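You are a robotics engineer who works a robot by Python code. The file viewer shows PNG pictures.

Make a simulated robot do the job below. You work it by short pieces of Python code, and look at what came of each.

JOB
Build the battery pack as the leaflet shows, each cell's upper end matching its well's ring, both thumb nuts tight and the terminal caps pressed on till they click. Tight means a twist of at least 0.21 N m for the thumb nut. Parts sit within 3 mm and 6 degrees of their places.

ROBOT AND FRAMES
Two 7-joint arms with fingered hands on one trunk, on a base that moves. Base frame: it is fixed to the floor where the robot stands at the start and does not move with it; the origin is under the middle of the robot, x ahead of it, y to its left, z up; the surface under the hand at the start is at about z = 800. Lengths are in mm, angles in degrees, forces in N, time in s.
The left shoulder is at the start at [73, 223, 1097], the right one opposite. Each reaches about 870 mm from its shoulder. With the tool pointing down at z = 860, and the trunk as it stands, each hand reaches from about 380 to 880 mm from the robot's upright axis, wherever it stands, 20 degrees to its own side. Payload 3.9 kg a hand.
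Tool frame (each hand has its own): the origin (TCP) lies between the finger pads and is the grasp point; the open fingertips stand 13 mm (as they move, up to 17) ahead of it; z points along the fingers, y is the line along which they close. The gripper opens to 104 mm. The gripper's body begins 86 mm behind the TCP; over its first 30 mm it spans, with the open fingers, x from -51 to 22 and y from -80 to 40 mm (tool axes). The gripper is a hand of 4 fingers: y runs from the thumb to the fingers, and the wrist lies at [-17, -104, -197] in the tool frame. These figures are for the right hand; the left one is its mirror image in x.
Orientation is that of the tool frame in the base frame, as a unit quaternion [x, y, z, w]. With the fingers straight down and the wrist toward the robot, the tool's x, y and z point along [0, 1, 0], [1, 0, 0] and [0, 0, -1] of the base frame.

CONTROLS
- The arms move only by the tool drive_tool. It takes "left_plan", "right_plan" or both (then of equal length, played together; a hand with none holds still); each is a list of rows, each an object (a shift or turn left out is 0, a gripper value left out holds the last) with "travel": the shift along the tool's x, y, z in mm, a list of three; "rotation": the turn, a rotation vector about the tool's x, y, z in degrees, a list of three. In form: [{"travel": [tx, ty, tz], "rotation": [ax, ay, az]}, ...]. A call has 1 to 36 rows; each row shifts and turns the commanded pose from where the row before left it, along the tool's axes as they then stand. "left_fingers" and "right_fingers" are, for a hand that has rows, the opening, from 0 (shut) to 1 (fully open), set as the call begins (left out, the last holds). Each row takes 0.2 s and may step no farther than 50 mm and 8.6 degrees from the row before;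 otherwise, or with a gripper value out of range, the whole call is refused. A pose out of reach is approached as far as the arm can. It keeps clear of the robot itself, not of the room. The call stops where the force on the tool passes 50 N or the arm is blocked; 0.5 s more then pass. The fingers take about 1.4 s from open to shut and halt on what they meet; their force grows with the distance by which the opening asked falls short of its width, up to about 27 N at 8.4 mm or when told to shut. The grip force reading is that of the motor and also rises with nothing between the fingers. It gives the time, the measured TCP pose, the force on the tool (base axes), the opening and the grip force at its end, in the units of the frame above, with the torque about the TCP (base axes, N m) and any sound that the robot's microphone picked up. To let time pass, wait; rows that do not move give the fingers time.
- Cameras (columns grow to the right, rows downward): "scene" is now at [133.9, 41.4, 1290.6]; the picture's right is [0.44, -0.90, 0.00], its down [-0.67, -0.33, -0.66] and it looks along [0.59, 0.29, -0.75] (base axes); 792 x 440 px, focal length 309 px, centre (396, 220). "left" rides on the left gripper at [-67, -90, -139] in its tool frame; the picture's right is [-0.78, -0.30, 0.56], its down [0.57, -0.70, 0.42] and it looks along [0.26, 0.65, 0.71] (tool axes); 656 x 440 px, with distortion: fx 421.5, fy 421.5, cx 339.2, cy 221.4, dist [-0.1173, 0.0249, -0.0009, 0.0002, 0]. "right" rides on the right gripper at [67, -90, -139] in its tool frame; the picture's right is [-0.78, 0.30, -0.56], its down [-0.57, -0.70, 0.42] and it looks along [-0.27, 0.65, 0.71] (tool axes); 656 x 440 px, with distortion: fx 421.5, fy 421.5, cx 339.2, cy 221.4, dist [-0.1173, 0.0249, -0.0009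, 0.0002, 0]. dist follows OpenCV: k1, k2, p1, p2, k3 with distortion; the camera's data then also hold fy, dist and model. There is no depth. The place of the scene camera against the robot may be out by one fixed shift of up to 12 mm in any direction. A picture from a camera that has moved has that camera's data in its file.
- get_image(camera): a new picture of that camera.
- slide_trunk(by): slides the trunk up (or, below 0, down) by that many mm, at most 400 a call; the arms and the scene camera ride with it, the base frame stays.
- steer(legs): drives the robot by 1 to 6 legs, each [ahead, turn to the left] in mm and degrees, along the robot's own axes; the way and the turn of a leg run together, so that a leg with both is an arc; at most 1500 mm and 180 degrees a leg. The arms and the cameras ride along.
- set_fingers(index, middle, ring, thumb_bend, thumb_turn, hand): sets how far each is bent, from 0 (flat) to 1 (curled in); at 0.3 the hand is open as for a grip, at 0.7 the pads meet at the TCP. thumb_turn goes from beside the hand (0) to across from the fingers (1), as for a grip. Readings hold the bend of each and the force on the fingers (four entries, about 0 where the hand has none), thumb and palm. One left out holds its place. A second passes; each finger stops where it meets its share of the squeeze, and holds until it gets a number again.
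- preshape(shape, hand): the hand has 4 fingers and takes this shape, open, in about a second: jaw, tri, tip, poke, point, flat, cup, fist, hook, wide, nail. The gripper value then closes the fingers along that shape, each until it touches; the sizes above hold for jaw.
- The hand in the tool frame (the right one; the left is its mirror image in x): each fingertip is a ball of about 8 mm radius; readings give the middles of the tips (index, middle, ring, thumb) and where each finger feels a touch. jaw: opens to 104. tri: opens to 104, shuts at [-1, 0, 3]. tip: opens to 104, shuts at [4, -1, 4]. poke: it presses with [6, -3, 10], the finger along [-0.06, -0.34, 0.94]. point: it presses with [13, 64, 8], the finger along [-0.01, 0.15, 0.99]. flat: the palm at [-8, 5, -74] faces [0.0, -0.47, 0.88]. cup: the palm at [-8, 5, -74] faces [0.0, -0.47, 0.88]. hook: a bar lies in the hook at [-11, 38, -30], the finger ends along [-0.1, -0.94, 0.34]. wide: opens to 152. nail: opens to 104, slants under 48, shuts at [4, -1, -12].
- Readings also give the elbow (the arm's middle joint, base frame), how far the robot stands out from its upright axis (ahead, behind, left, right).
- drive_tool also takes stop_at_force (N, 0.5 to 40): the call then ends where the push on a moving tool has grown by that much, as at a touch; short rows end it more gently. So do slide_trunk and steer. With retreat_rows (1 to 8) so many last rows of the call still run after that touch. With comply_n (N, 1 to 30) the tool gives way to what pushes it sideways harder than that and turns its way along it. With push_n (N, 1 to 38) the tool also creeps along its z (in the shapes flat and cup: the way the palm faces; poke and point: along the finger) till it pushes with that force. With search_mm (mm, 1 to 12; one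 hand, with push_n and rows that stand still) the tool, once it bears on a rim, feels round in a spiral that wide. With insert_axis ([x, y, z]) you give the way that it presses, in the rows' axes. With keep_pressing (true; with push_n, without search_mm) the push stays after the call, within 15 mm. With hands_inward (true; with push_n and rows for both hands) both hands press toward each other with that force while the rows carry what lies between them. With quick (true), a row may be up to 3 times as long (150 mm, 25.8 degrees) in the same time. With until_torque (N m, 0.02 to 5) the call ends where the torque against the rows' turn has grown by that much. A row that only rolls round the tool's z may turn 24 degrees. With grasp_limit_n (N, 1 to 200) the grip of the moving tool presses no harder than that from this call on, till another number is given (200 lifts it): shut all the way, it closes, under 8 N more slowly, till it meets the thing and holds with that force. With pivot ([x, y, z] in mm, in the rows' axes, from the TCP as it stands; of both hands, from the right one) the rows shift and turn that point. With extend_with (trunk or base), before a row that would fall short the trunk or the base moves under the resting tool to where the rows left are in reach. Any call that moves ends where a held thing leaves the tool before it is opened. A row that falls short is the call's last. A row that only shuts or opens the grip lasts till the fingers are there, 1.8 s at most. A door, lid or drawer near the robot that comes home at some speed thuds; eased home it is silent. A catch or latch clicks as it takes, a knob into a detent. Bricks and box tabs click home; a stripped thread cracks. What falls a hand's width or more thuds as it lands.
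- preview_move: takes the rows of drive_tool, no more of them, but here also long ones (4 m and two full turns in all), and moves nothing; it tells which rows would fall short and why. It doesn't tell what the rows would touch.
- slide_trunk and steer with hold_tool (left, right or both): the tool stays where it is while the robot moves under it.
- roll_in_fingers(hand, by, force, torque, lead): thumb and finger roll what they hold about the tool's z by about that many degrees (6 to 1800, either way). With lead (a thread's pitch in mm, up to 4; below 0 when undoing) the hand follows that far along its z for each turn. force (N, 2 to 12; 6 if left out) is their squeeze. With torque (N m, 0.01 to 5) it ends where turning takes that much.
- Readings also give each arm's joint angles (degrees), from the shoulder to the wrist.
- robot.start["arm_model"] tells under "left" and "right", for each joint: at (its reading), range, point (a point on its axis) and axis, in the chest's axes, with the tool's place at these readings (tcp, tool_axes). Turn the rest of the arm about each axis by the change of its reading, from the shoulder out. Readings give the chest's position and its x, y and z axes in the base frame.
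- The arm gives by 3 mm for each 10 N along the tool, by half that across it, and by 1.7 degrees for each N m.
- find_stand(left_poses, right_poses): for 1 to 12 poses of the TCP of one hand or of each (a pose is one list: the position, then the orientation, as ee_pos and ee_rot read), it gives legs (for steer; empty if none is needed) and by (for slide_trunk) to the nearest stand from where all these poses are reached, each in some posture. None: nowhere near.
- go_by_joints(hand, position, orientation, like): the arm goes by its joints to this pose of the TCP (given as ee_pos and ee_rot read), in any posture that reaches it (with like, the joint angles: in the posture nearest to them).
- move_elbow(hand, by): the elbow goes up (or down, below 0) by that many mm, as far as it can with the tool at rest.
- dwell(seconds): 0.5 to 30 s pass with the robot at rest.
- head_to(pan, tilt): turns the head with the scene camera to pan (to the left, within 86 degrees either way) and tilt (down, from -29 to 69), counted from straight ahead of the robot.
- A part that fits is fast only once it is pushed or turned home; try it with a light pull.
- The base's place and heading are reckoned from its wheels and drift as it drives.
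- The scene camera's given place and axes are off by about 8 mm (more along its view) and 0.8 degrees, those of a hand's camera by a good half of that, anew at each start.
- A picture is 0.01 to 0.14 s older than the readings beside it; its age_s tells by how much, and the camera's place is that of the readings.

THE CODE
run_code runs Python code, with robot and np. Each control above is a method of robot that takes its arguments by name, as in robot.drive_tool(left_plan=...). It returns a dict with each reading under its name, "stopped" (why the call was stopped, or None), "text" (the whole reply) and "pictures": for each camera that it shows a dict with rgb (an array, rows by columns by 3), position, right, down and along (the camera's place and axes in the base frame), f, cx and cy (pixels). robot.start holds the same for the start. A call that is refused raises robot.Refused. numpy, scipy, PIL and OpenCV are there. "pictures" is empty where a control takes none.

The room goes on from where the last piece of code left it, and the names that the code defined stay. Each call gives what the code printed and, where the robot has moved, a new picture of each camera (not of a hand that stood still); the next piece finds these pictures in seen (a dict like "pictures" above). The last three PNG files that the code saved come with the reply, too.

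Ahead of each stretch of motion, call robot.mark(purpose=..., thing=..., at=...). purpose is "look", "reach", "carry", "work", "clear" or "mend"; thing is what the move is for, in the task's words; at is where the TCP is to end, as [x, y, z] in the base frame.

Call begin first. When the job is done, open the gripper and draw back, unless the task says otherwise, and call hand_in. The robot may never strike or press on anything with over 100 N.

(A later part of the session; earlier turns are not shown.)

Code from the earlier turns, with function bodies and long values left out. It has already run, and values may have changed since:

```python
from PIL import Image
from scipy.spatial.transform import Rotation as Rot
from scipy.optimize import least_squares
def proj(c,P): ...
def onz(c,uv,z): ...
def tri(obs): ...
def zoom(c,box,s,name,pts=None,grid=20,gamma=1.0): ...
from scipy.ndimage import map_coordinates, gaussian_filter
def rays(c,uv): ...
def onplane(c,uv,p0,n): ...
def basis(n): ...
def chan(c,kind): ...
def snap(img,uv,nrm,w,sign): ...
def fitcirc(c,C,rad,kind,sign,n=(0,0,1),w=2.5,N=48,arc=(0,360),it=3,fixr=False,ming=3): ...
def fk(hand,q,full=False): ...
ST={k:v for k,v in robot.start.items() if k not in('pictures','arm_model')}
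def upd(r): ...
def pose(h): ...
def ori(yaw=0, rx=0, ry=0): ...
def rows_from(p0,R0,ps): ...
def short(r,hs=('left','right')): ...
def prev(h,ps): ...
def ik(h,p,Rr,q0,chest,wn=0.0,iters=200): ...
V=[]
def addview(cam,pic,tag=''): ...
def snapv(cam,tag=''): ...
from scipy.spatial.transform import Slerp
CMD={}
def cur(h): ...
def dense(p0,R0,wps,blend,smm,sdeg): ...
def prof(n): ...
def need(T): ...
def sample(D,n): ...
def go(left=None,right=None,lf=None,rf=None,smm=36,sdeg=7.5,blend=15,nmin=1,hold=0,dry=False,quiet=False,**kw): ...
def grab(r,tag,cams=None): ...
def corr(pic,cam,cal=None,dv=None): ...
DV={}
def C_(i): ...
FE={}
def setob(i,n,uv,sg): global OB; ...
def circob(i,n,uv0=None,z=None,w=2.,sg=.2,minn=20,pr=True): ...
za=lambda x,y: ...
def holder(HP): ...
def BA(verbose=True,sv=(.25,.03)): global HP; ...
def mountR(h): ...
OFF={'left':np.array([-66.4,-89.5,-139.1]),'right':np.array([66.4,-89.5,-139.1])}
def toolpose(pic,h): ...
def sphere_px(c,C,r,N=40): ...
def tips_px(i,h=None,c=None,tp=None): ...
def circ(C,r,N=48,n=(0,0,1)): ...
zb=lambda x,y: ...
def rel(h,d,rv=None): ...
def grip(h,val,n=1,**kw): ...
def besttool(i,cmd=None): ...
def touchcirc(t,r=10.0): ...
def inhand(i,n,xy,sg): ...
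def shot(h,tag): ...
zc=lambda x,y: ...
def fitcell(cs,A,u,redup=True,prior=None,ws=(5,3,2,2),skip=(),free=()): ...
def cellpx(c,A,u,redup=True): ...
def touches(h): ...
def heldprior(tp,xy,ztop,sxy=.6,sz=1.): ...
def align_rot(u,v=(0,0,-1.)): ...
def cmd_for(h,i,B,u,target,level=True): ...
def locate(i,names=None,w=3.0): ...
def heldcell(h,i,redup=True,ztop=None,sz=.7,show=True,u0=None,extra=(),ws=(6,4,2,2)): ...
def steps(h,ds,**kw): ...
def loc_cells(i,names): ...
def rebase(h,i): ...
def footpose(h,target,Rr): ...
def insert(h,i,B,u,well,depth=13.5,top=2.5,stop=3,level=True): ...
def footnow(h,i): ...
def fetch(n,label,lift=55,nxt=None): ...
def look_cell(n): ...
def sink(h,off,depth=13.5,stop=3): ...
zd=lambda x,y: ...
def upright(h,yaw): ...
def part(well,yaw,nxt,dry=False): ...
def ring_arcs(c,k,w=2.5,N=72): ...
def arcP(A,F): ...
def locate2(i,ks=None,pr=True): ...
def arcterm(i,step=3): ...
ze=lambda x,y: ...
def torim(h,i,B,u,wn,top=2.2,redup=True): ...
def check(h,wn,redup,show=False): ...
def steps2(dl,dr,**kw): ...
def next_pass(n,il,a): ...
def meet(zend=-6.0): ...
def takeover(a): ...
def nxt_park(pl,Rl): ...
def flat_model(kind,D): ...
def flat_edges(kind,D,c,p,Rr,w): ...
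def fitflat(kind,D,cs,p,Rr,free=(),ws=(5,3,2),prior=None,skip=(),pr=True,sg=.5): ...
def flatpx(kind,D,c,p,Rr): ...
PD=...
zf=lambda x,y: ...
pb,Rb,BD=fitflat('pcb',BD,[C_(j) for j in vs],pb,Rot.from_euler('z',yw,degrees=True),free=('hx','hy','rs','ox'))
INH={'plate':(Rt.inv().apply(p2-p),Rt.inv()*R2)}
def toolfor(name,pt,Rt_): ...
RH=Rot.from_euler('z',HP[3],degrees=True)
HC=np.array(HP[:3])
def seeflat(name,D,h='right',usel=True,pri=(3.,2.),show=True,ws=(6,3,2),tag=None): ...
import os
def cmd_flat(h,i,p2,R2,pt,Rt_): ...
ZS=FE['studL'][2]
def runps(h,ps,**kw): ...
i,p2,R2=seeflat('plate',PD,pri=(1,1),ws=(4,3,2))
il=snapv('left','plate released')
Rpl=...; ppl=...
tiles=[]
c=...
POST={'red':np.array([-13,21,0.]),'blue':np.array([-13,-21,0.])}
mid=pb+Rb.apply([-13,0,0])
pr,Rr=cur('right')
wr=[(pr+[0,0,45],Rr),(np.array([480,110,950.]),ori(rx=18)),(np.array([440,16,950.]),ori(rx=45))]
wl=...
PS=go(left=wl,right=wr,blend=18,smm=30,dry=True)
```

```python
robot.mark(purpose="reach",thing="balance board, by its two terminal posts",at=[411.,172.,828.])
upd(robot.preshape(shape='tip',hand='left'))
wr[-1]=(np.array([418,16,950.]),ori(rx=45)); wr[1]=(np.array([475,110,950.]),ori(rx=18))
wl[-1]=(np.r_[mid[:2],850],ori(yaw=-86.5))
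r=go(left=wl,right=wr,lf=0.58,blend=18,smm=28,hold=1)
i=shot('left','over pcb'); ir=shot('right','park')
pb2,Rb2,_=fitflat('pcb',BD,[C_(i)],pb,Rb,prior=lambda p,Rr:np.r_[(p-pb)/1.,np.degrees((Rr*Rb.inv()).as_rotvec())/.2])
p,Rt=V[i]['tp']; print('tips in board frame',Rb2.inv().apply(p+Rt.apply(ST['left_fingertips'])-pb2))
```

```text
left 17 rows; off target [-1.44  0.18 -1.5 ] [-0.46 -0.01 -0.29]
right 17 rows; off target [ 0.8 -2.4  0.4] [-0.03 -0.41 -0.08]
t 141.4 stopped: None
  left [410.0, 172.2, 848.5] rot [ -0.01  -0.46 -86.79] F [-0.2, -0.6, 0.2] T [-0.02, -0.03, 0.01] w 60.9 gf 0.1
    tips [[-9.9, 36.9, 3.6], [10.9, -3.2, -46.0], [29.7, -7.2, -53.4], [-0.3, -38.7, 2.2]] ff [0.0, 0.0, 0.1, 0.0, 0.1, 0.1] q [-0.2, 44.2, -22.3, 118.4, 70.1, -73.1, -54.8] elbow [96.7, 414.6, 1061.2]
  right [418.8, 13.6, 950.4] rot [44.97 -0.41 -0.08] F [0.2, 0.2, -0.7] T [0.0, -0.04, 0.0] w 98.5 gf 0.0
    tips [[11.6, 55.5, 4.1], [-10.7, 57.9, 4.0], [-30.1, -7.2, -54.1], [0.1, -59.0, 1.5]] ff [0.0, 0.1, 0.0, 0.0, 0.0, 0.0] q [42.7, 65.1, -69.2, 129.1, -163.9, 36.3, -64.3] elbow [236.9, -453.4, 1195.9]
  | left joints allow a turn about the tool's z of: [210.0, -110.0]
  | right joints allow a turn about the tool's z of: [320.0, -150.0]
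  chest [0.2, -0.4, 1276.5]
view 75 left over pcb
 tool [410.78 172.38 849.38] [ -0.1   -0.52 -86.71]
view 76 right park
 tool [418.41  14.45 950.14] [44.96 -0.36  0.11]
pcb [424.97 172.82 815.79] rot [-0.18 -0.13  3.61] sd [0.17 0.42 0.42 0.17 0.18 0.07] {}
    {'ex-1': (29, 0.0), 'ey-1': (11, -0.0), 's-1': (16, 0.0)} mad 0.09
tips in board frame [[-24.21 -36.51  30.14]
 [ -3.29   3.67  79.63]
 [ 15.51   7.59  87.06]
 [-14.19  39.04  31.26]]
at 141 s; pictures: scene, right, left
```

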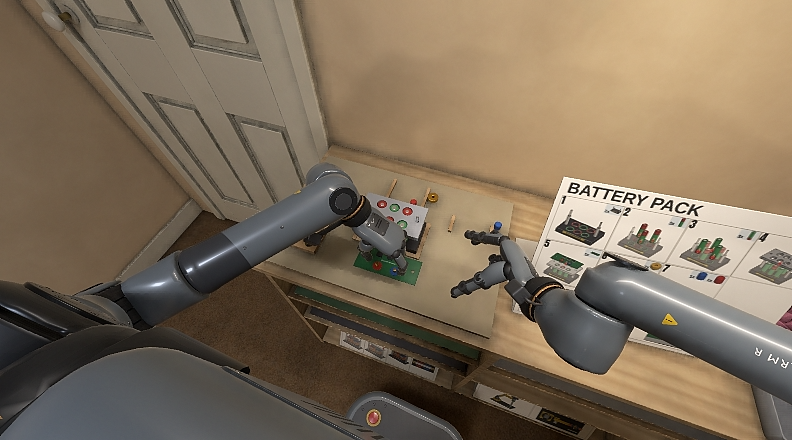

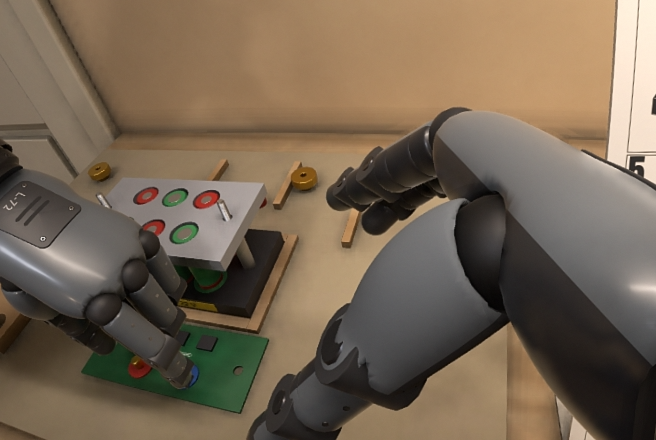

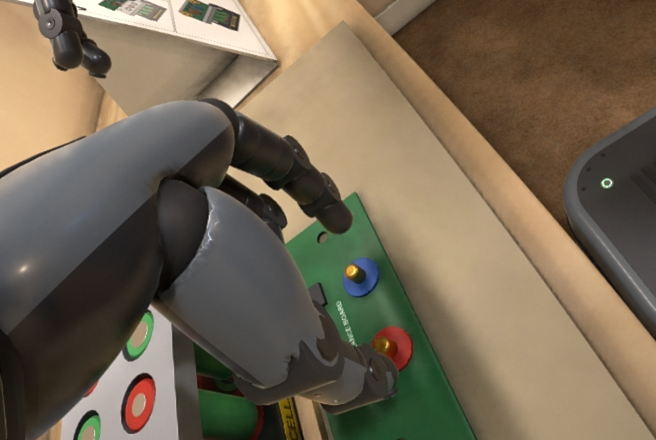

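```python
Rg=ori(yaw=-78.2); Rg=Rg*Rot.from_euler('x',-1.0,degrees=True)
ti,tt=np.array([-9.6,32,3.7]),np.array([-.2,-33,2.5]); print('tips',Rg.apply(ti),Rg.apply(tt))
tm=(ti+tt)/2
g=np.r_[mid[:2],814.1+17]-Rg.apply(tm)
CMD['left']=(V[i]['tp'][0],CMD['left'][1])
r=go(left=[(g,Rg)],lf=0.535,smm=10,sdeg=4,hold=2)
def seepcb(tag):
    i=shot('left',tag); c=C_(i); obs=[]
    for n,kind in(('red','red'),('blue','br')):
        f=fitcirc(c,pb+Rb.apply(POST[n]+[0,0,1.8]),10.8,kind,-1,w=4); 
        if f: print(n,Rb.inv().apply(f['C']-pb),round(f['r'],2),f['n'])
    p2,R2,_=fitflat('pcb',BD,[c],pb,Rb,prior=lambda p,Rr:np.r_[(p-pb)/[1,1,.5],np.degrees((Rr*Rb.inv()).as_rotvec())/.2])
    p,Rt=V[i]['tp']; print('tips in board frame',R2.inv().apply(p+Rt.apply(ST['left_fingertips'])-p2)[[0,3]])
    zoom(c,(260,170,460,420),4,'a.png',pts=np.vstack([flatpx('pcb',BD,c,p2,R2)]+[proj(c,circ(p2+R2.apply(POST[n]+[0,0,z]),r_,16)) for n in POST for z,r_ in((1.8,4),(11.8,2.7))]),gamma=.7)
    return i,p2,R2
i,p2,R2=seepcb('above posts')
```

```text
tips [ -2.84 -33.35  -3.14] [-6.93 32.21 -3.08]
left 4 rows; off target [ 0.27 -2.29 -1.21] [-0.36 -0.16  0.02]
t 142.8 stopped: None
  left [416.6, 170.3, 833.0] rot [  0.09  -1.39 -78.18] F [0.2, -0.2, 0.8] T [-0.01, 0.03, 0.0] w 55.2 gf 0.0
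    tips [[-10.6, 33.9, 4.4], [10.9, -3.2, -46.0], [29.7, -7.2, -53.4], [-0.4, -37.2, 3.3]] ff [0.0, 0.0, 0.0, 0.0, 0.1, 0.0] q [-2.9, 42.0, -22.1, 117.5, 65.5, -67.9, -49.8] elbow [85.4, 407.0, 1053.2]
  | left joints allow a turn about the tool's z of: [220.0, -90.0]
  chest [0.3, -0.2, 1276.5]
view 77 left above posts
 tool [416.24 171.62 833.95] [ -0.84  -1.35 -78.09]
red [-13.12  20.8    1.8 ] 11.27 31
blue [-13.44 -21.96   1.8 ] 10.81 41
pcb [423.44 172.38 814.71] rot [-0.17 -0.14  3.65] sd [0.12 0.16 0.25 0.14 0.15 0.07] {}
    {'ex+1': (9, -0.0), 'ex-1': (29, 0.0), 'ey-1': (10, 0.0)} mad 0.09
tips in board frame [[-12.8  -35.51  15.59]
 [-12.91  36.33  15.13]]
at 143 s; pictures: scene, left, a.png
```

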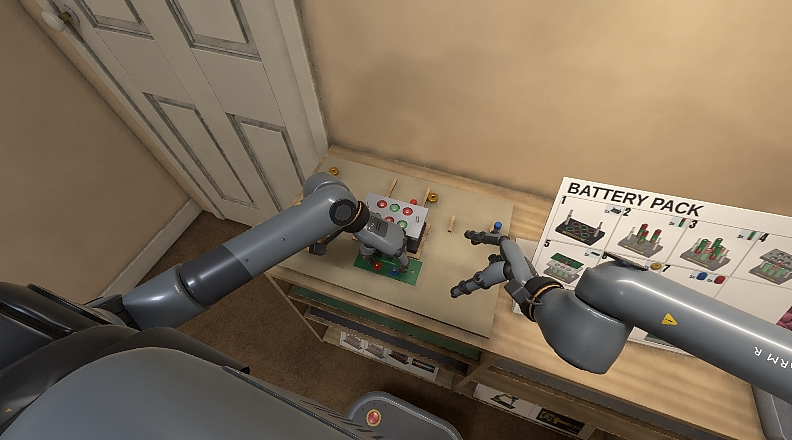

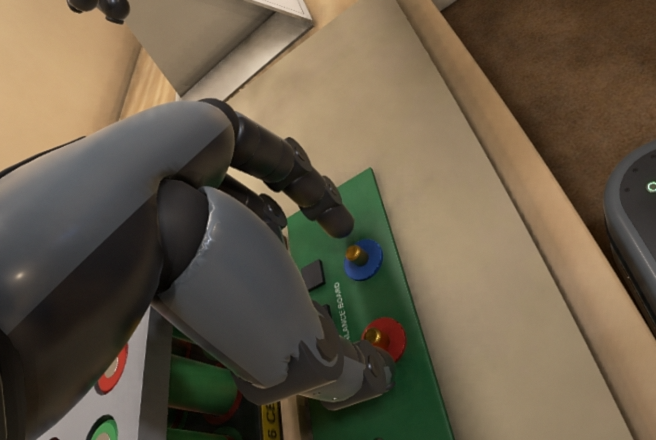

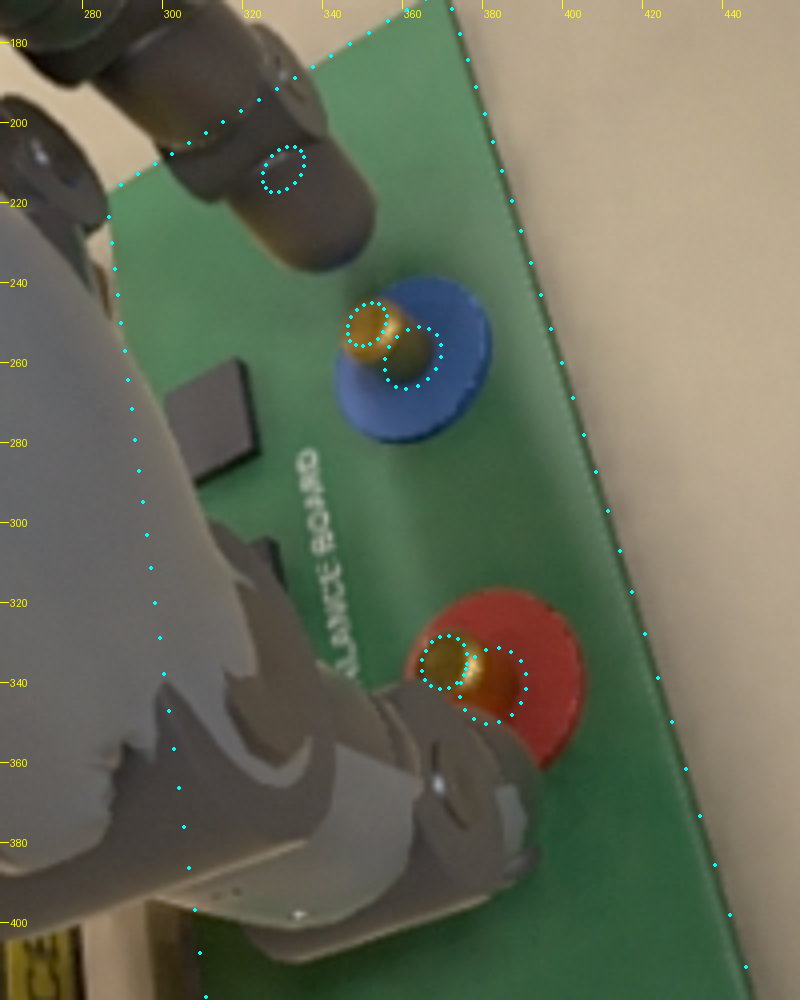

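```python
r=steps('left',[[0,0,-2],[0,0,-1.5],[0,0,-1],[0,0,-.8],[0,0,-.8],[0,0,-.8],[0,0,-.8],[0,0,-.8]],stop_at_force=1.5)
i,p2,R2=seepcb('tips down')
```

```text
off target [ 0.37 -2.79  3.49]
t 144.6 stopped: stopped in row 7 (left hand): the force on the tool changed by as much as was asked; the commanded pose now lies on the row's line, as far along as the tool got
  left [416.7, 169.8, 829.2] rot [  0.19  -1.52 -78.3 ] F [-0.2, 0.0, 0.3] T [-0.02, 0.04, 0.03] w 56.2 gf 0.0
    tips [[-10.6, 33.9, 4.4], [10.9, -3.2, -46.0], [29.7, -7.2, -53.4], [-0.4, -37.2, 3.3]] ff [0.1, 0.0, 0.1, 0.1, 0.6, 0.0] q [-2.8, 41.8, -22.5, 116.8, 65.2, -67.5, -50.2] elbow [85.1, 408.2, 1050.6]
  | left_touch: [-, -, -, [-4.2, -41.4, 12.8]]
  | left joints allow a turn about the tool's z of: [220.0, -90.0]
  | stopped in row 7 (left hand): the force on the tool changed by as much as was asked; the commanded pose now lies on the row's line, as far along as the tool got
  chest [0.1, -0.3, 1276.4]
view 78 left tips down
 tool [416.55 170.79 829.03] [ -0.68  -1.26 -78.29]
red [-13.28  20.49   1.8 ] 11.18 31
blue [-13.62 -22.07   1.8 ] 10.77 41
pcb [423.39 172.01 814.51] rot [-0.05 -0.17  3.62] sd [0.16 0.41 0.33 0.17 0.16 0.08] {}
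    {'ex+1': (7, 0.1), 'ex-1': (29, 0.0), 'ey-1': (11, 0.0)} mad 0.13
tips in board frame [[-12.56 -35.94  10.85]
 [-12.47  35.9   10.45]]
at 145 s; pictures: scene, left, a.png
```

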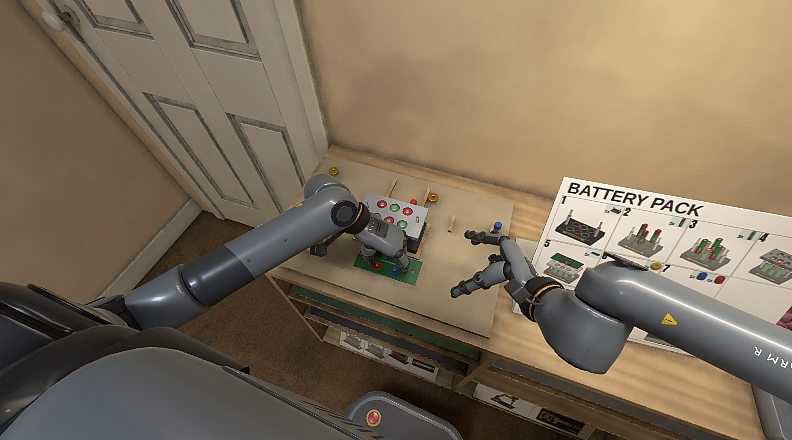

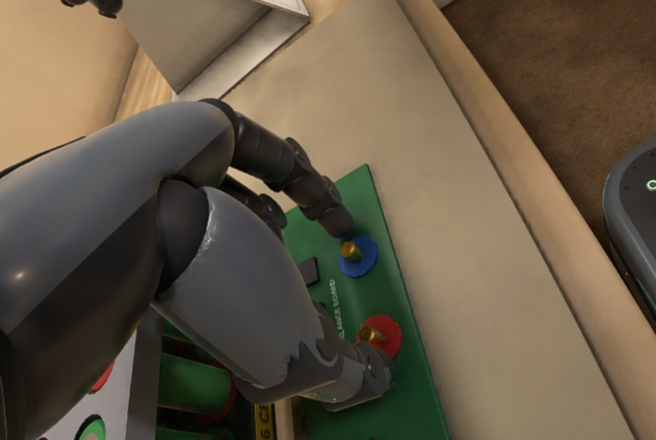

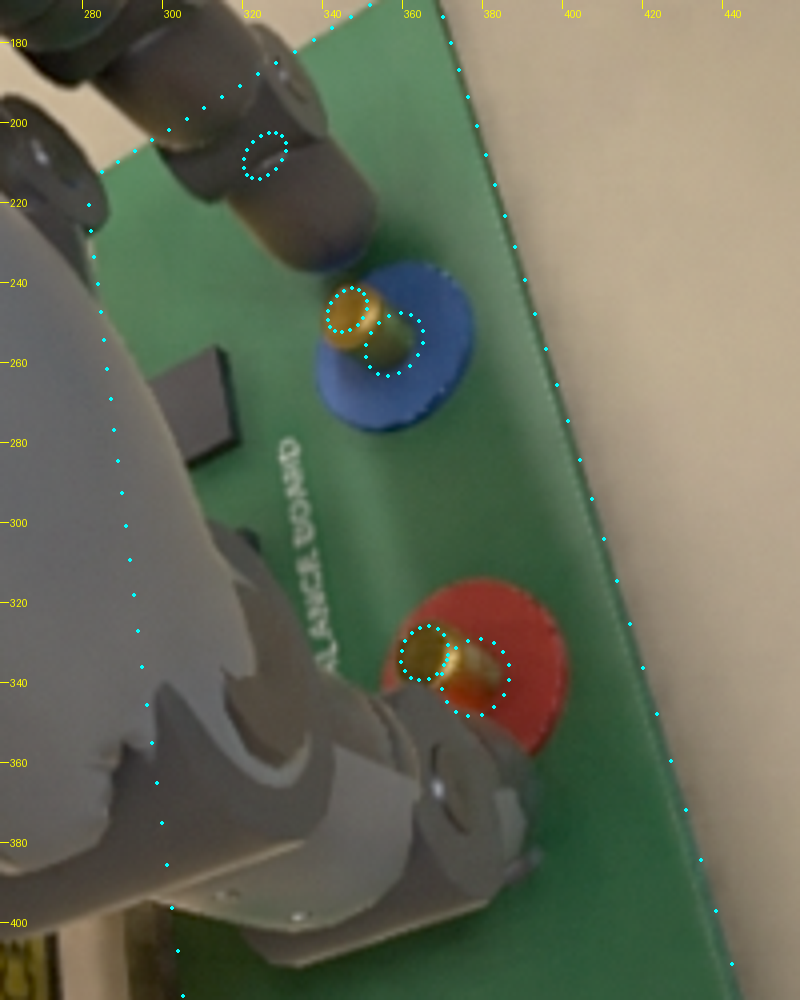

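```python
CMD['left']=V[i]['tp']; p,Rr=cur('left')
t=(p+[0,0,-.6],Rr*Rot.from_euler('x',0.8,degrees=True))
r=runps('left',[t,t])
r=steps('left',[[0,0,0]]*7,left_fingers=0.0,grasp_limit_n=8)
i,p2,R2=seepcb('pinched')
p,Rt=V[i]['tp']; print('touch in board frame',R2.inv().apply(p+Rt.apply(touches('left'))-p2))
```

```text
off target [ 0.85  0.81 -0.23]
t 145.1 stopped: None
  left [417.4, 171.6, 828.2] rot [  0.02  -0.92 -78.18] F [0.1, 0.9, 0.0] T [0.01, 0.05, 0.02] w 56.4 gf 0.0
    tips [[-10.6, 33.9, 4.4], [10.9, -3.2, -46.0], [29.7, -7.2, -53.4], [-0.4, -37.2, 3.3]] ff [0.0, 0.1, 0.1, 0.0, 0.2, 0.1] q [-2.7, 41.9, -22.7, 116.8, 64.9, -67.7, -49.7] elbow [83.1, 408.3, 1053.2]
  | left joints allow a turn about the tool's z of: [220.0, -90.0]
  chest [0.3, -0.2, 1276.5]
off target [ 0.85  0.41 -0.03]
t 147.3 stopped: None
  left [417.4, 171.2, 828.4] rot [  0.13  -0.94 -78.18] F [0.7, -0.7, 1.3] T [-0.03, 0.02, 0.05] w 43.8 gf 8.3
    tips [[-9.4, 28.2, 4.1], [11.0, -3.3, -56.8], [30.1, -4.5, -64.0], [1.4, -33.2, 2.9]] ff [7.4, 0.0, 0.1, 0.0, 7.2, 0.0] q [-2.6, 41.9, -22.7, 116.8, 64.8, -67.7, -49.7] elbow [83.1, 408.3, 1053.2]
  | left_touch: [[-8.9, 22.1, 3.3], -, -, [-0.9, -27.2, 4.2]]
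  | left joints allow a turn about the tool's z of: [220.0, -90.0]
  chest [0.2, -0.4, 1276.5]
view 79 left pinched
 tool [416.99 171.36 828.74] [ -0.48  -0.85 -78.1 ]
red [-12.84  20.98   1.8 ] 11.23 28
blue [-13.47 -21.5    1.8 ] 10.72 38
pcb [423.73 172.36 814.59] rot [ 0.02 -0.15  3.28] sd [0.11 0.14 0.23 0.13 0.16 0.07] {}
    {'ex+1': (7, 0.1), 'ex-1': (29, -0.0), 'ey-1': (10, 0.0)} mad 0.11
tips in board frame [[-11.8  -29.96  10.51]
 [-10.32  32.38  10.75]]
touch in board frame [[-12.22 -23.84  11.21]
 [-11.69  26.08   9.55]]
at 147 s; pictures: scene, left, a.png
```

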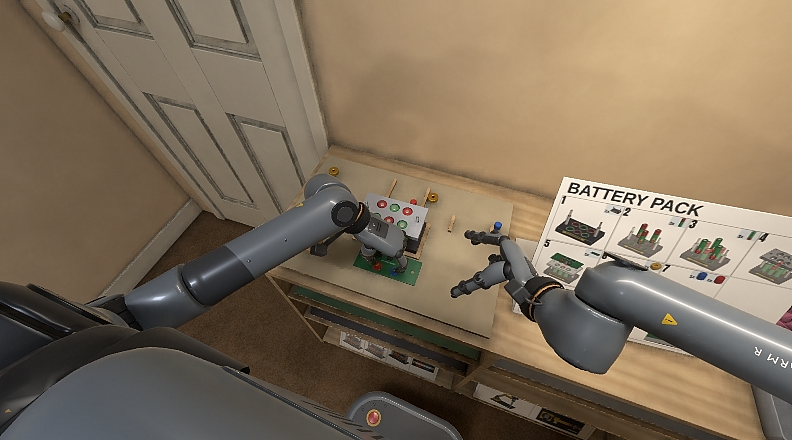

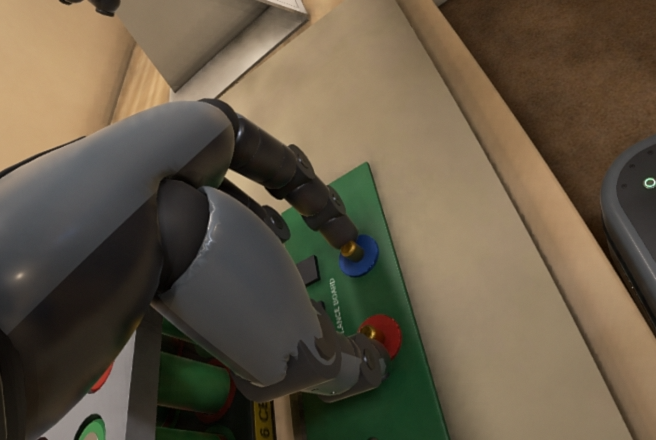

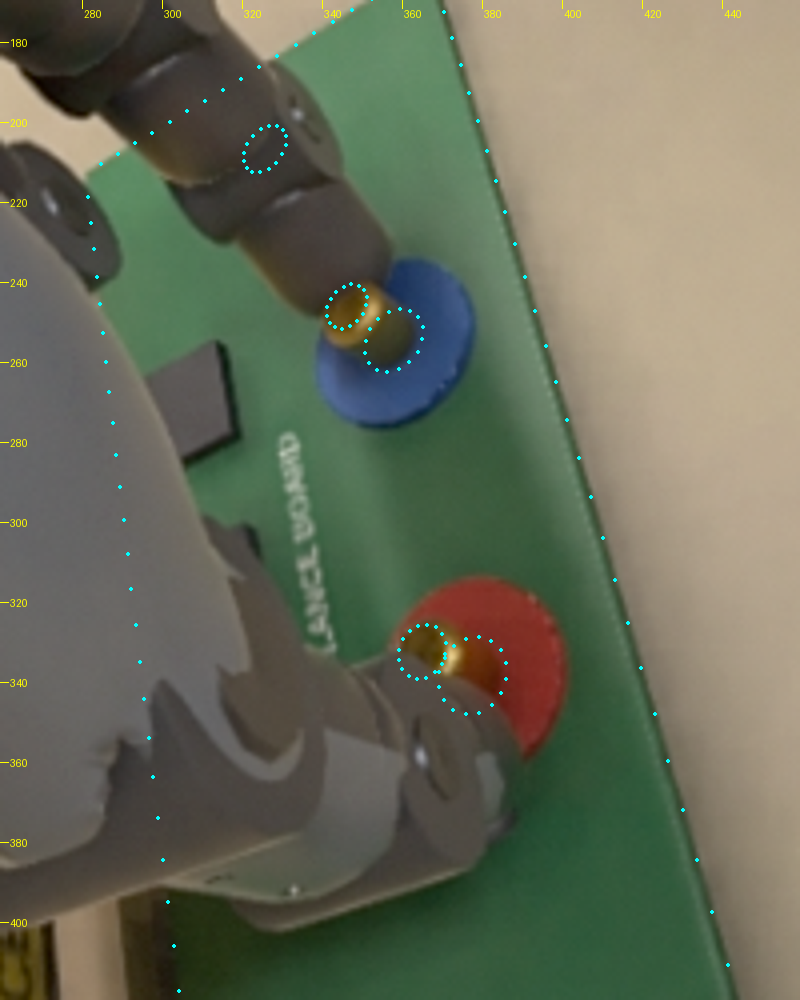

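```python
INH['pcb']=(Rt.inv().apply(p2-p),Rt.inv()*R2); I0=INH['pcb']; print(I0[0])
robot.mark(purpose="carry",thing="balance board onto the posts",at=[501.,198.,904.])
r=steps('left',[[-.3,0,1.5],[-.7,0,3],[-1,0,3.5],[0,0,0]])
def locate3(i,pr=True):
    """place a view by the seated plate"""
    DV[i]=np.zeros(6)
    for w in(3.5,2):
        e,nr,ok,K=flat_edges('plate',PD,C_(i),ppl,Rpl,w); W=ppl+Rpl.apply(flat_model('plate',PD)[0])
        if ok.sum()<25: print(' plate hardly seen',ok.sum()); return
        def f(x):
            d=((proj(corr(V[i]['pic'],V[i]['cam'],None,x),W)-e)*nr).sum(1)[ok]/.6; return np.r_[d/(1+d*d)**.35,x/np.repeat((.6,.06),3)]
        DV[i]=least_squares(f,DV[i]).x
    if pr: print(' by plate',ok.sum(),DV[i])
ir=shot('right','board lifted'); locate2(ir)
ppl,Rpl,_=fitflat('plate',PD,[C_(74),C_(ir)],ppl,Rpl,ws=(3,2))
i=shot('left','board lifted'); DV[i]=np.zeros(6); p,Rt=V[i]['tp']
p1=p+Rt.apply(I0[0]); R1=Rt*I0[1]
p2,R2,_=fitflat('pcb',BD,[C_(i),C_(ir)],p1,R1,ws=(7,4,2),prior=lambda p,Rr:np.r_[(p-p1)/2,np.degrees((Rr*R1.inv()).as_rotvec())/4])
zoom(C_(ir),(60,290,300,430),4,'a.png',pts=flatpx('pcb',BD,C_(ir),p2,R2),gamma=.7)
```

```text
[ 6.76  0.19 14.18]
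off target [-0.05  0.21 -0.83]
t 148.3 stopped: None
  left [414.5, 171.0, 835.6] rot [  0.13  -0.94 -78.18] F [0.5, 0.1, -1.4] T [0.0, -0.04, -0.01] w 43.7 gf 8.7
    tips [[-9.4, 28.2, 4.1], [10.9, -1.6, -57.2], [30.1, -4.5, -64.0], [1.4, -33.2, 2.9]] ff [7.0, 0.1, 0.0, 0.1, 7.0, 0.1] q [-3.2, 42.5, -22.1, 118.5, 65.0, -68.3, -48.9] elbow [78.6, 410.4, 1053.6]
  | left_touch: [[-9.5, 22.2, 3.9], -, -, [-0.6, -26.8, 3.0]]
  | left joints allow a turn about the tool's z of: [220.0, -100.0]
  chest [0.2, -0.2, 1276.5]
view 80 right board lifted
 tool [418.47  14.61 950.05] [44.92 -0.35  0.09]
 arcs {'BL': 0, 'BM': 0, 'BR': 0, 'FL': 0, 'FM': 3, 'FR': 43} dv [-0.19 -0.77 -0.53 -0.05  0.02 -0.02] med 0.1
plate [508.48 197.72 888.76] rot [-0.06  0.04  3.14] sd [0.05 0.05 0.04 0.05 0.08 0.06] {}
    {'ex+1': (14, 0.4), 'ex-1': (9, 0.0), 'ey+1': (18, -0.0), 'ey-1': (5, 0.2), 'h+1+0': (5, -0.0), 'h+1+1': (21, 0.0), 'h+1-1': (21, 0.1), 'h-1+0': (19, 0.0), 'h-1+1': (24, -0.0), 'h-1-1': (8, -0.0), 's+1': (11, -0.3)} mad 0.09
    {'ex+1': (30, -0.1), 'ex-1': (9, 0.0), 'ey+1': (8, 0.0), 'ey-1': (18, -0.1), 'h+1+0': (24, -0.0), 'h+1+1': (24, 0.0), 'h+1-1': (22, 0.1), 'h-1+0': (13, 0.0), 'h-1+1': (8, -0.0), 'h-1-1': (24, -0.0), 's+1': (7, -0.4), 's-1': (9, -0.3)} mad 0.12
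view 81 left board lifted
 tool [414.13 171.34 836.05] [ -0.4   -0.76 -78.2 ]
pcb [418.8  172.99 820.69] rot [-0.08  7.87  2.67] sd [0.06 0.07 0.12 0.1  0.14 0.07] {}
    {'ex+1': (12, 0.0), 'ex-1': (28, 0.2), 'ey-1': (9, 0.0)} mad 0.21
    {'ex+1': (16, -0.1), 'ex-1': (30, -0.3), 'ey+1': (7, 0.0), 'ey-1': (18, 0.1), 's-1': (16, 0.5)} mad 0.18
at 148 s; pictures: scene, left, a.png
```

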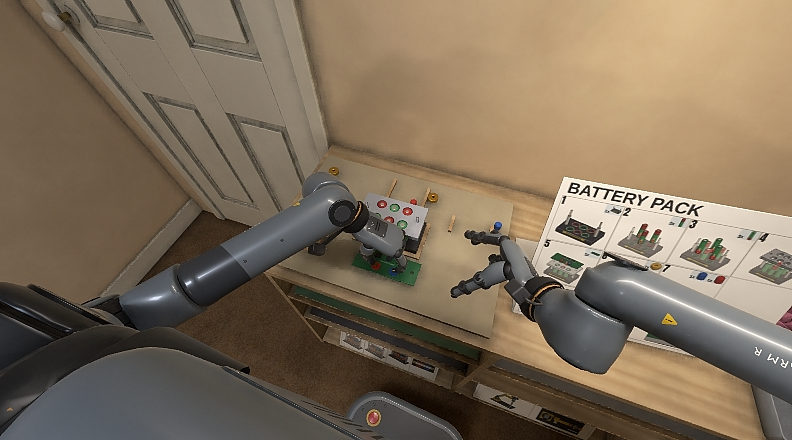

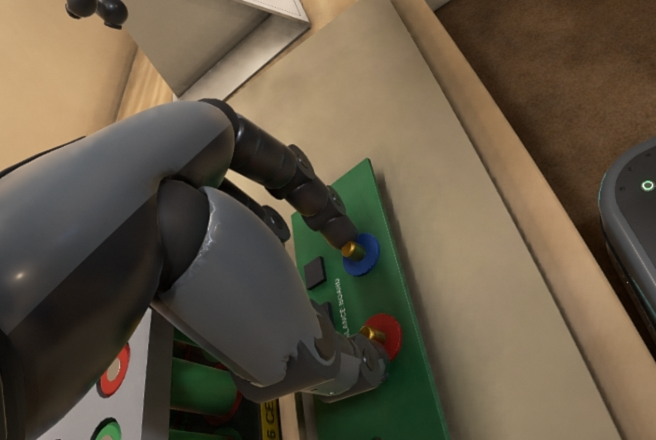

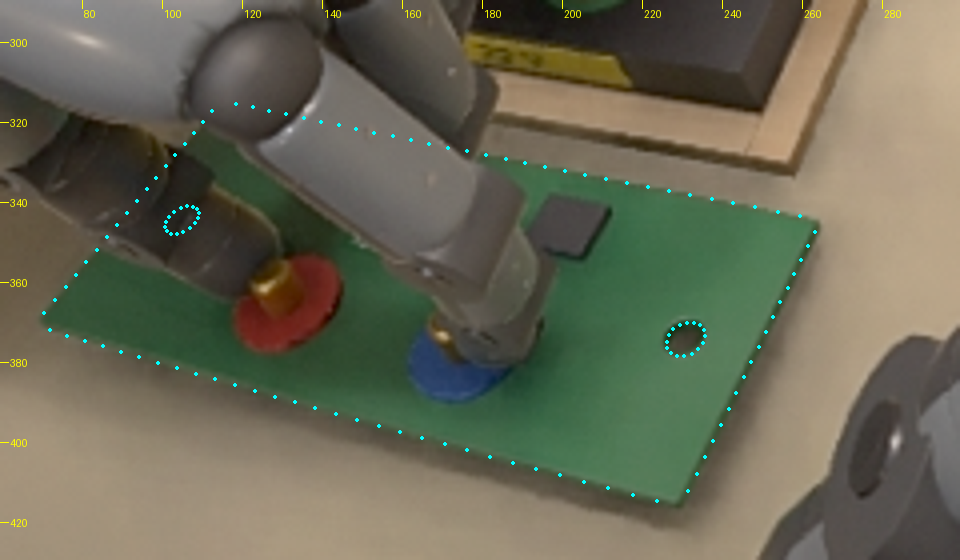

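```python
def seeboard(tag,pri=(2,4),ws=(6,4,2),show=True,byplate=False):
    ir=snapv('right',tag); V[ir]['tp']=V[80]['tp']; V[ir]['pic']=dict(V[80]['pic'],rgb=V[ir]['pic']['rgb']); DV[ir]=DV[80].copy(); locate3(ir)
    i=shot('left',tag); locate3(i); p,Rt=V[i]['tp']; p=p+DV[i][:3]
    a,Ra=INH['pcb']; p1=p+Rt.apply(a); R1=Rt*Ra
    p2,R2,_=fitflat('pcb',BD,[C_(i),C_(ir)],p1,R1,ws=ws,prior=lambda p,Rr:np.r_[(p-p1)/pri[0],np.degrees((Rr*R1.inv()).as_rotvec())/pri[1]])
    INH['pcb']=(Rt.inv().apply(p2-p),Rt.inv()*R2); print(' in hand',INH['pcb'][0],'turn since grip',np.degrees((I0[1].inv()*INH['pcb'][1]).as_rotvec()))
    for s,n in((1,'studL'),(-1,'studR')): print('  hole underside -',n,p2+R2.apply([0,s*60,-1.7])-FE[n])
    if show:
        for c,nm in ((C_(i),'a.png'),(C_(ir),'b.png')):
            px=np.vstack([flatpx('pcb',BD,c,p2,R2)]); lo=px.min(0)-25; hi=px.max(0)+25
            zoom(c,(*lo,*hi),3 if nm=='a.png' else 4,nm,pts=np.vstack([px,proj(c,circ(FE['studL'],2.2,10)),proj(c,circ(FE['studR'],2.2,10))]),gamma=.7)
    return i,p2,R2
INH['pcb']=(Rt.inv().apply(p2-p),Rt.inv()*R2)
r=upd(robot.dwell(seconds=1.0)); short(r,['left'])
i,p2,R2=seeboard('wait',show=False)
```

```text
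t 149.3 stopped: None
  left [414.6, 170.9, 835.4] rot [  0.13  -0.94 -78.18] F [0.4, 0.7, -0.6] T [0.0, -0.04, -0.01] w 43.7 gf 8.1
    tips [[-9.4, 28.2, 4.1], [10.9, -1.6, -57.2], [30.1, -4.5, -64.0], [1.4, -33.2, 2.9]] ff [7.1, 0.1, 0.0, 0.0, 7.0, 0.0] q [-3.2, 42.5, -22.1, 118.4, 65.0, -68.2, -48.9] elbow [79.5, 409.3, 1052.5]
  | left_touch: [[-9.2, 22.4, 4.4], -, -, [-1.0, -26.9, 2.9]]
  chest [0.3, -0.2, 1276.5]
view 82 right wait
 by plate 194 [-0.15 -0.87 -0.54 -0.04  0.03 -0.03]
view 83 left wait
 tool [414.22 171.26 835.94] [ -0.42  -0.74 -78.2 ]
 by plate 36 [ 0.18  0.87 -0.19  0.01  0.01  0.02]
pcb [419.22 173.32 820.13] rot [0.09 7.61 2.75] sd [0.06 0.07 0.12 0.1  0.14 0.06] {}
    {'ex+1': (12, 0.2), 'ex-1': (28, 0.1), 'ey-1': (9, 0.0)} mad 0.21
    {'ex+1': (16, -0.2), 'ex-1': (30, -0.1), 'ey+1': (7, 0.0), 'ey-1': (18, 0.2), 's-1': (16, 0.4)} mad 0.16
 in hand [ 4.93 -0.39 15.63] turn since grip [-0.02  7.72 -0.45]
  hole underside - studL [-89.8  -24.83 -86.95]
  hole underside - studR [-90.3  -24.83 -87.14]
at 149 s; pictures: scene
```

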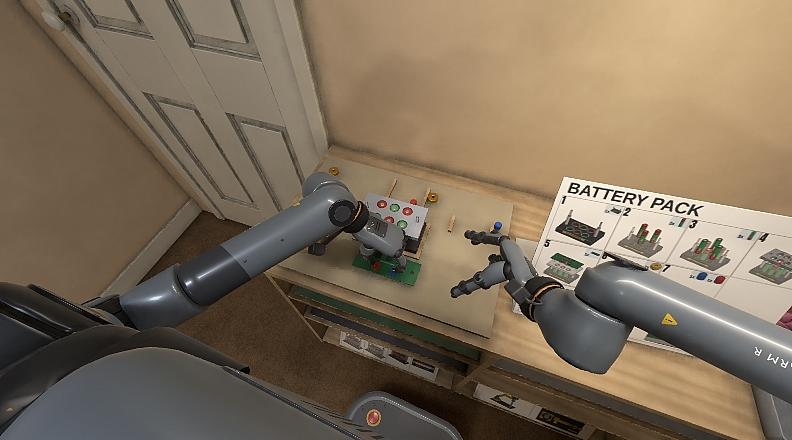

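```python
p0,R0=V[i]['tp']; CMD['left']=(p0+DV[i][:3]*.5,CMD['left'][1])
hov=toolfor('pcb',[HC[0],HC[1],ZS+1.7+8],RH)
Rm=Slerp([0,1],Rot.concatenate([CMD['left'][1],hov[1]]))(.6)
wl=[(np.array([414,175,900.]),Rm),(np.array([430,180,946.]),hov[1]),(hov[0]+[-3,0,17],hov[1]),hov]
PS=go(left=wl,blend=16,smm=18,sdeg=3,dry=True)
for p_,R_ in PS['left']: print(p_, p_+R_.apply(INH['pcb'][0]+INH['pcb'][1].apply([30,0,-2])))
r=go(left=wl,blend=16,smm=18,sdeg=3,hold=1)
i,p2,R2=seeboard('board hover')
```

```text
13 rows; every row is in reach
left fingertips at the last pose, as now bent (base frame): [[500.0, 167.0, 927.0], [505.0, 201.0, 989.0], [522.0, 208.0, 998.0], [497.0, 229.0, 927.0]]
[414.27 172.06 842.77] [448.74 174.74 821.54]
[414.21 172.77 856.63] [449.03 175.47 835.98]
[414.12 173.66 873.95] [449.38 176.39 854.05]
[414.23 174.58 891.27] [449.89 177.34 872.13]
[417.07 175.93 908.27] [453.11 178.72 889.86]
[422.57 177.68 924.63] [458.95 180.49 906.89]
[429.39 179.72 940.38] [466.09 182.56 923.3 ]
[444.61 183.56 946.13] [481.41 186.41 929.29]
[461.46 187.66 946.47] [498.26 190.51 929.63]
[478.31 191.77 946.71] [515.11 194.62 929.87]
[494.97 195.74 945.01] [531.77 198.59 928.17]
[501.03 196.81 935.69] [537.83 199.66 918.85]
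[502.2  196.86 930.03] [539.   199.71 913.19]
left 13 rows; off target [-1.6  -1.46  0.57] [ 0.08  0.25 -0.12]
t 152.6 stopped: None
  left [500.6, 195.4, 930.6] rot [  7.42  -1.92 -78.27] F [0.0, 0.0, 0.0] T [-0.02, -0.02, 0.0] w 43.7 gf 8.1
    tips [[-9.4, 28.2, 4.1], [10.9, -1.6, -57.2], [30.1, -4.5, -64.0], [1.4, -33.2, 2.9]] ff [7.0, 0.0, 0.0, 0.0, 7.0, 0.0] q [8.9, 44.9, -15.3, 116.3, 71.1, -73.5, -48.2] elbow [143.2, 418.5, 1075.8]
  | left_touch: [[-9.4, 21.5, 3.4], -, -, [-1.1, -27.4, 2.6]]
  | left joints allow a turn about the tool's z of: [170.0, -130.0]
  chest [0.4, -0.2, 1276.8]
view 84 right board hover
 by plate 59 [ 0.03 -0.59 -0.69 -0.03  0.03 -0.04]
view 85 left board hover
 tool [501.51 195.99 930.59] [  5.04  -6.73 -77.98]
 by plate 62 [ 0.53 -0.03 -0.08  0.02 -0.02 -0.04]
pcb [508.81 196.51 914.74] rot [0.06 1.27 2.88] sd [0.08 0.09 0.1  0.08 0.12 0.08] {}
    {'ex+1': (12, 0.1), 'ex-1': (27, -0.1), 'ey-1': (10, 0.2), 's+1': (4, 1.1)} mad 0.22
    {'ex+1': (16, -0.1), 'ex-1': (30, 0.5), 'ey+1': (10, 0.5), 'ey-1': (18, 0.2), 's+1': (4, 0.4), 's-1': (16, 0.5)} mad 0.43
 in hand [ 4.61  0.31 16.54] turn since grip [-0.09  8.87 -0.47]
  hole underside - studL [-0.17 -1.65  7.62]
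  hole underside - studR [-0.37 -1.63  7.49]
at 153 s; pictures: scene, left, a.png, b.png
```

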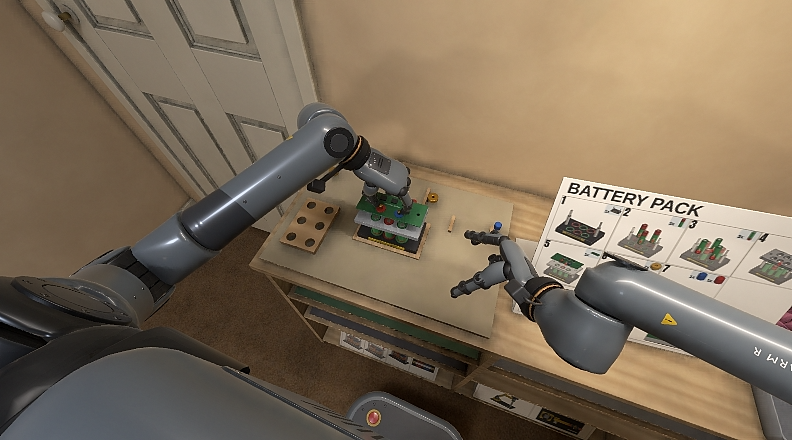

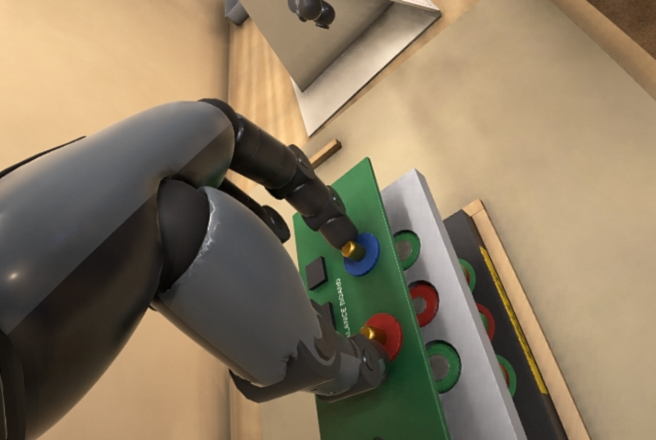

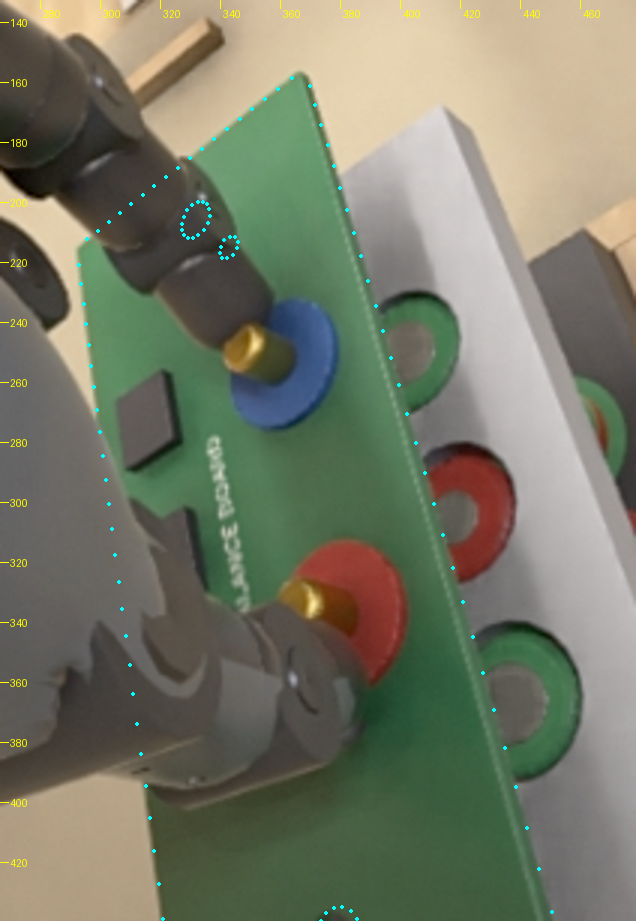

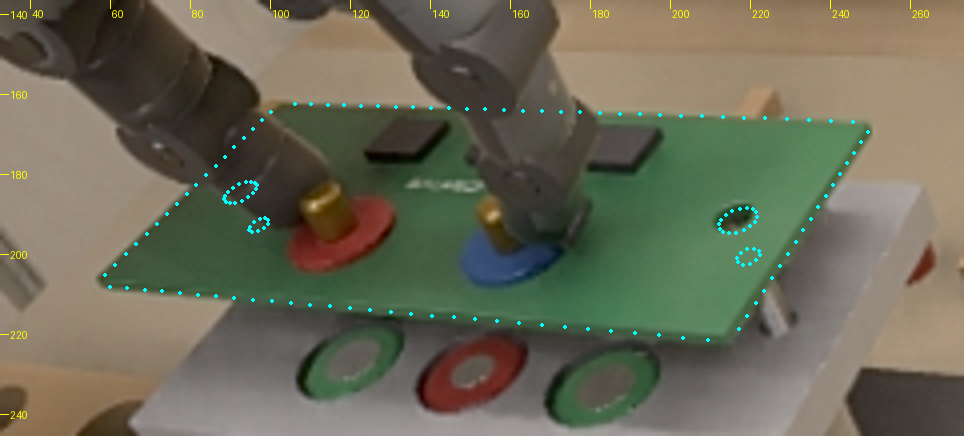

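```python
TH=1.7
def pcb_world(c,p,Rr,D):
    P,T,I,K=flat_model('pcb',D); W=p+Rr.apply(P); vis=((np.array(c['position'])-W)*Rr.apply(-I)).sum(1)>0
    P=P.copy(); P[vis,2]=-D.get('th',TH); return P,T,I,K,vis
def fitpcb(cs,p,Rr,ws=(4,2,1.5),prior=None,D=None,free=(),pr=True):
    D=dict(D or BD2); x=np.r_[p,0,0,0,[D[k] for k in free]]; R0=Rr
    def un(x):
        D.update(dict(zip(free,x[6:]))); return x[:3],Rot.from_rotvec(np.radians(x[3:6]))*R0
    for w in ws:
        p,Rr=un(x); E=[]
        for c in cs:
            P,T,I,K,vis=pcb_world(c,p,Rr,D); W=p+Rr.apply(P); uv=proj(c,W); tg=proj(c,W+Rr.apply(T)*.1)-uv
            nr=np.c_[tg[:,1],-tg[:,0]]; nr/=np.linalg.norm(nr,axis=1)[:,None]; nr*=np.sign(((proj(c,W+Rr.apply(I)*.1)-uv)*nr).sum(1))[:,None]
            a=c['rgb'].astype(float); hue=(a[...,1]-a[...,0])/(a[...,0]+a[...,1]+15); g=lambda im,e,d:map_coordinates(im,(e+nr*d)[:,::-1].T,order=1,mode='nearest')
            e0,s0,ok=snap(hue*200,uv,nr,w,1)
            ok&=(s0>3)&(g(hue,e0,2.5)>.08)&(g(hue,e0,-2.5)<.04)
            # sharpen on the red channel, whose edge is not smeared by colour subsampling
            e,s,ok2=snap(a[...,0],e0,nr,1.8,-1); ok&=ok2&(s>5)
            E.append((e,nr,ok,K,vis))
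        def f(x):
            p,Rr=un(x); P0_=flat_model('pcb',D)[0]; o=[]
            for c,(e,nr,ok,K,vis) in zip(cs,E):
                P=P0_.copy(); P[vis,2]=-D['th']; d=((proj(c,p+Rr.apply(P))-e)*nr).sum(1)[ok]/.5; o.append(d/(1+(d/1.5)**2)**.35)
            if prior: o.append(prior(p,Rr))
            return np.concatenate(o)
        so=least_squares(f,x); x=so.x
    p,Rr=un(x)
    if pr:
        print('pcb',p,'rot',Rr.as_euler('xyz',degrees=True),{k:round(float(D[k]),2) for k in free})
        for c,(e,nr,ok,K,vis) in zip(cs,E):
            P=flat_model('pcb',D)[0]; P[vis,2]=-D['th']; d=((proj(c,p+Rr.apply(P))-e)*nr).sum(1); print('   ',{str(k):(int((ok&(K==k)).sum()),round(float(np.median(d[ok&(K==k)])),1)) for k in sorted(set(K)) if (ok&(K==k)).sum()>2},'mad',round(float(np.median(np.abs(d[ok]))),2))
    return p,Rr,D
BD2=dict(hx=30.,hy=74.,rs=3.6,ox=0.,th=1.7)
print('on the mat'); fitpcb([C_(j) for j in(62,19,24,60,58,36,50)],pb,Rb,free=('hx','hy','th'))
print('now'); p2,R2,_=fitpcb([C_(85),C_(84)],p2,R2)
for s,n in((1,'studL'),(-1,'studR')): print('  hole underside -',n,p2+R2.apply([0,s*60,-1.7])-FE[n])
print('plate centre - holder',ppl-HC)
```

```text
on the mat
pcb [424.51 172.82 814.4 ] rot [0.07 0.45 3.54] {'hx': 30.23, 'hy': 74.24, 'th': 2.06}
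    {'ex+1': (30, 0.1), 'ex-1': (30, 0.0), 'ey+1': (18, -0.1), 'ey-1': (18, -0.1), 's+1': (16, 0.2), 's-1': (8, 0.1)} mad 0.12
    {'ex+1': (29, 0.1), 'ey-1': (9, 0.1), 's-1': (16, 0.2)} mad 0.15
    {'ex+1': (29, -0.1), 'ey-1': (9, -0.1), 's-1': (16, 0.2)} mad 0.14
    {'ex+1': (26, -0.0), 'ey+1': (14, 0.1), 's+1': (16, 0.3)} mad 0.12
    {'ex+1': (24, 0.0), 'ey+1': (13, -0.0), 's+1': (15, 0.4)} mad 0.12
    {'ex+1': (13, 0.1), 'ey+1': (8, 0.2)} mad 0.14
    {'ex+1': (16, -0.1), 'ex-1': (4, -0.1), 'ey+1': (18, -0.2), 's+1': (16, 0.1)} mad 0.16
now
pcb [509.19 196.95 915.05] rot [-0.08  2.09  2.62] {}
    {'ex+1': (10, 0.2), 'ex-1': (23, 0.0), 'ey-1': (9, 0.0)} mad 0.1
    {'ex+1': (16, -0.1), 'ex-1': (9, 0.3), 'ey+1': (9, 0.1), 'ey-1': (12, 0.1)} mad 0.15
  hole underside - studL [ 0.46 -1.21  7.78]
  hole underside - studR [-0.28 -1.21  7.95]
plate centre - holder [-0.56 -0.42 56.75]
at 153 s; pictures: none, as the robot has not moved
```

```python
BD2.update(hx=30.15,hy=74.15,th=1.9)
def seeboard2(tag,show=True):
    i,p1,R1=seeboard(tag,pri=(1,1.5),ws=(4,2),show=False)
    p2,R2,_=fitpcb([C_(i),C_(i-1)],p1,R1,ws=(2.5,1.5),prior=lambda p,Rr:np.r_[(p-p1)/.5,np.degrees((Rr*R1.inv()).as_rotvec())/.5])
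    for s,n in((1,'studL'),(-1,'studR')): print('  => hole underside -',n,p2+R2.apply([0,s*60,-1.9])-FE[n])
    if show:
        for c,nm in ((C_(i),'a.png'),(C_(i-1),'b.png')):
            px=flatpx('pcb',BD,c,p2,R2); lo=px.min(0)-25; hi=px.max(0)+25
            zoom(c,(*lo,*hi),3 if nm=='a.png' else 4,nm,pts=px,gamma=.7)
    return i,p2,R2
Rwant=RH*Rot.from_euler('y',1.5,degrees=True)
t=cmd_flat('left',85,p2+[-.1,-.15,0],R2*Rot.from_euler('z',.1,degrees=True),[HC[0],HC[1],ZS+1.9+2.2],Rwant)
r=go(left=[t],smm=4,sdeg=1,hold=2,quiet=True)
i,p2,R2=seeboard2('board at posts',show=False)
```

```text
left 4 rows; off target [-1.6  -1.65  0.61] [-0.29  0.11 -0.39]
view 86 right board at posts
 by plate 50 [ 0.03 -0.62 -0.7  -0.03  0.03 -0.04]
view 87 left board at posts
 tool [501.32 197.39 924.41] [  5.19  -7.41 -77.97]
 by plate 55 [ 0.07 -0.15 -0.22  0.02  0.   -0.03]
pcb [507.7  198.37 908.87] rot [-0.58 -0.07  3.94] sd [0.07 0.08 0.09 0.08 0.13 0.07] {}
    {'ex+1': (9, -0.1), 'ex-1': (25, -0.2), 'ey-1': (10, 0.3), 's+1': (4, 0.7)} mad 0.27
    {'ex+1': (17, 0.1), 'ex-1': (30, 0.5), 'ey+1': (10, 0.4), 'ey-1': (18, 0.2), 's+1': (4, 0.5), 's-1': (16, 0.8)} mad 0.43
 in hand [ 4.21 -0.44 16.06] turn since grip [-0.34  8.09  0.65]
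  hole underside - studL [-2.34  0.12  1.07]
  hole underside - studR [-0.32  0.28  2.3 ]
pcb [508.22 198.92 909.04] rot [-0.85  0.95  3.6 ] {}
    {'ex+1': (10, -0.1), 'ex-1': (21, -0.1), 'ey-1': (10, 0.0)} mad 0.1
    {'ex+1': (17, -0.0), 'ex-1': (6, 0.2), 'ey+1': (9, 0.0), 'ey-1': (14, -0.0)} mad 0.09
  => hole underside - studL [-1.51  0.68  0.76]
  => hole underside - studR [-0.18  0.8   2.55]
at 154 s; pictures: scene, left
```

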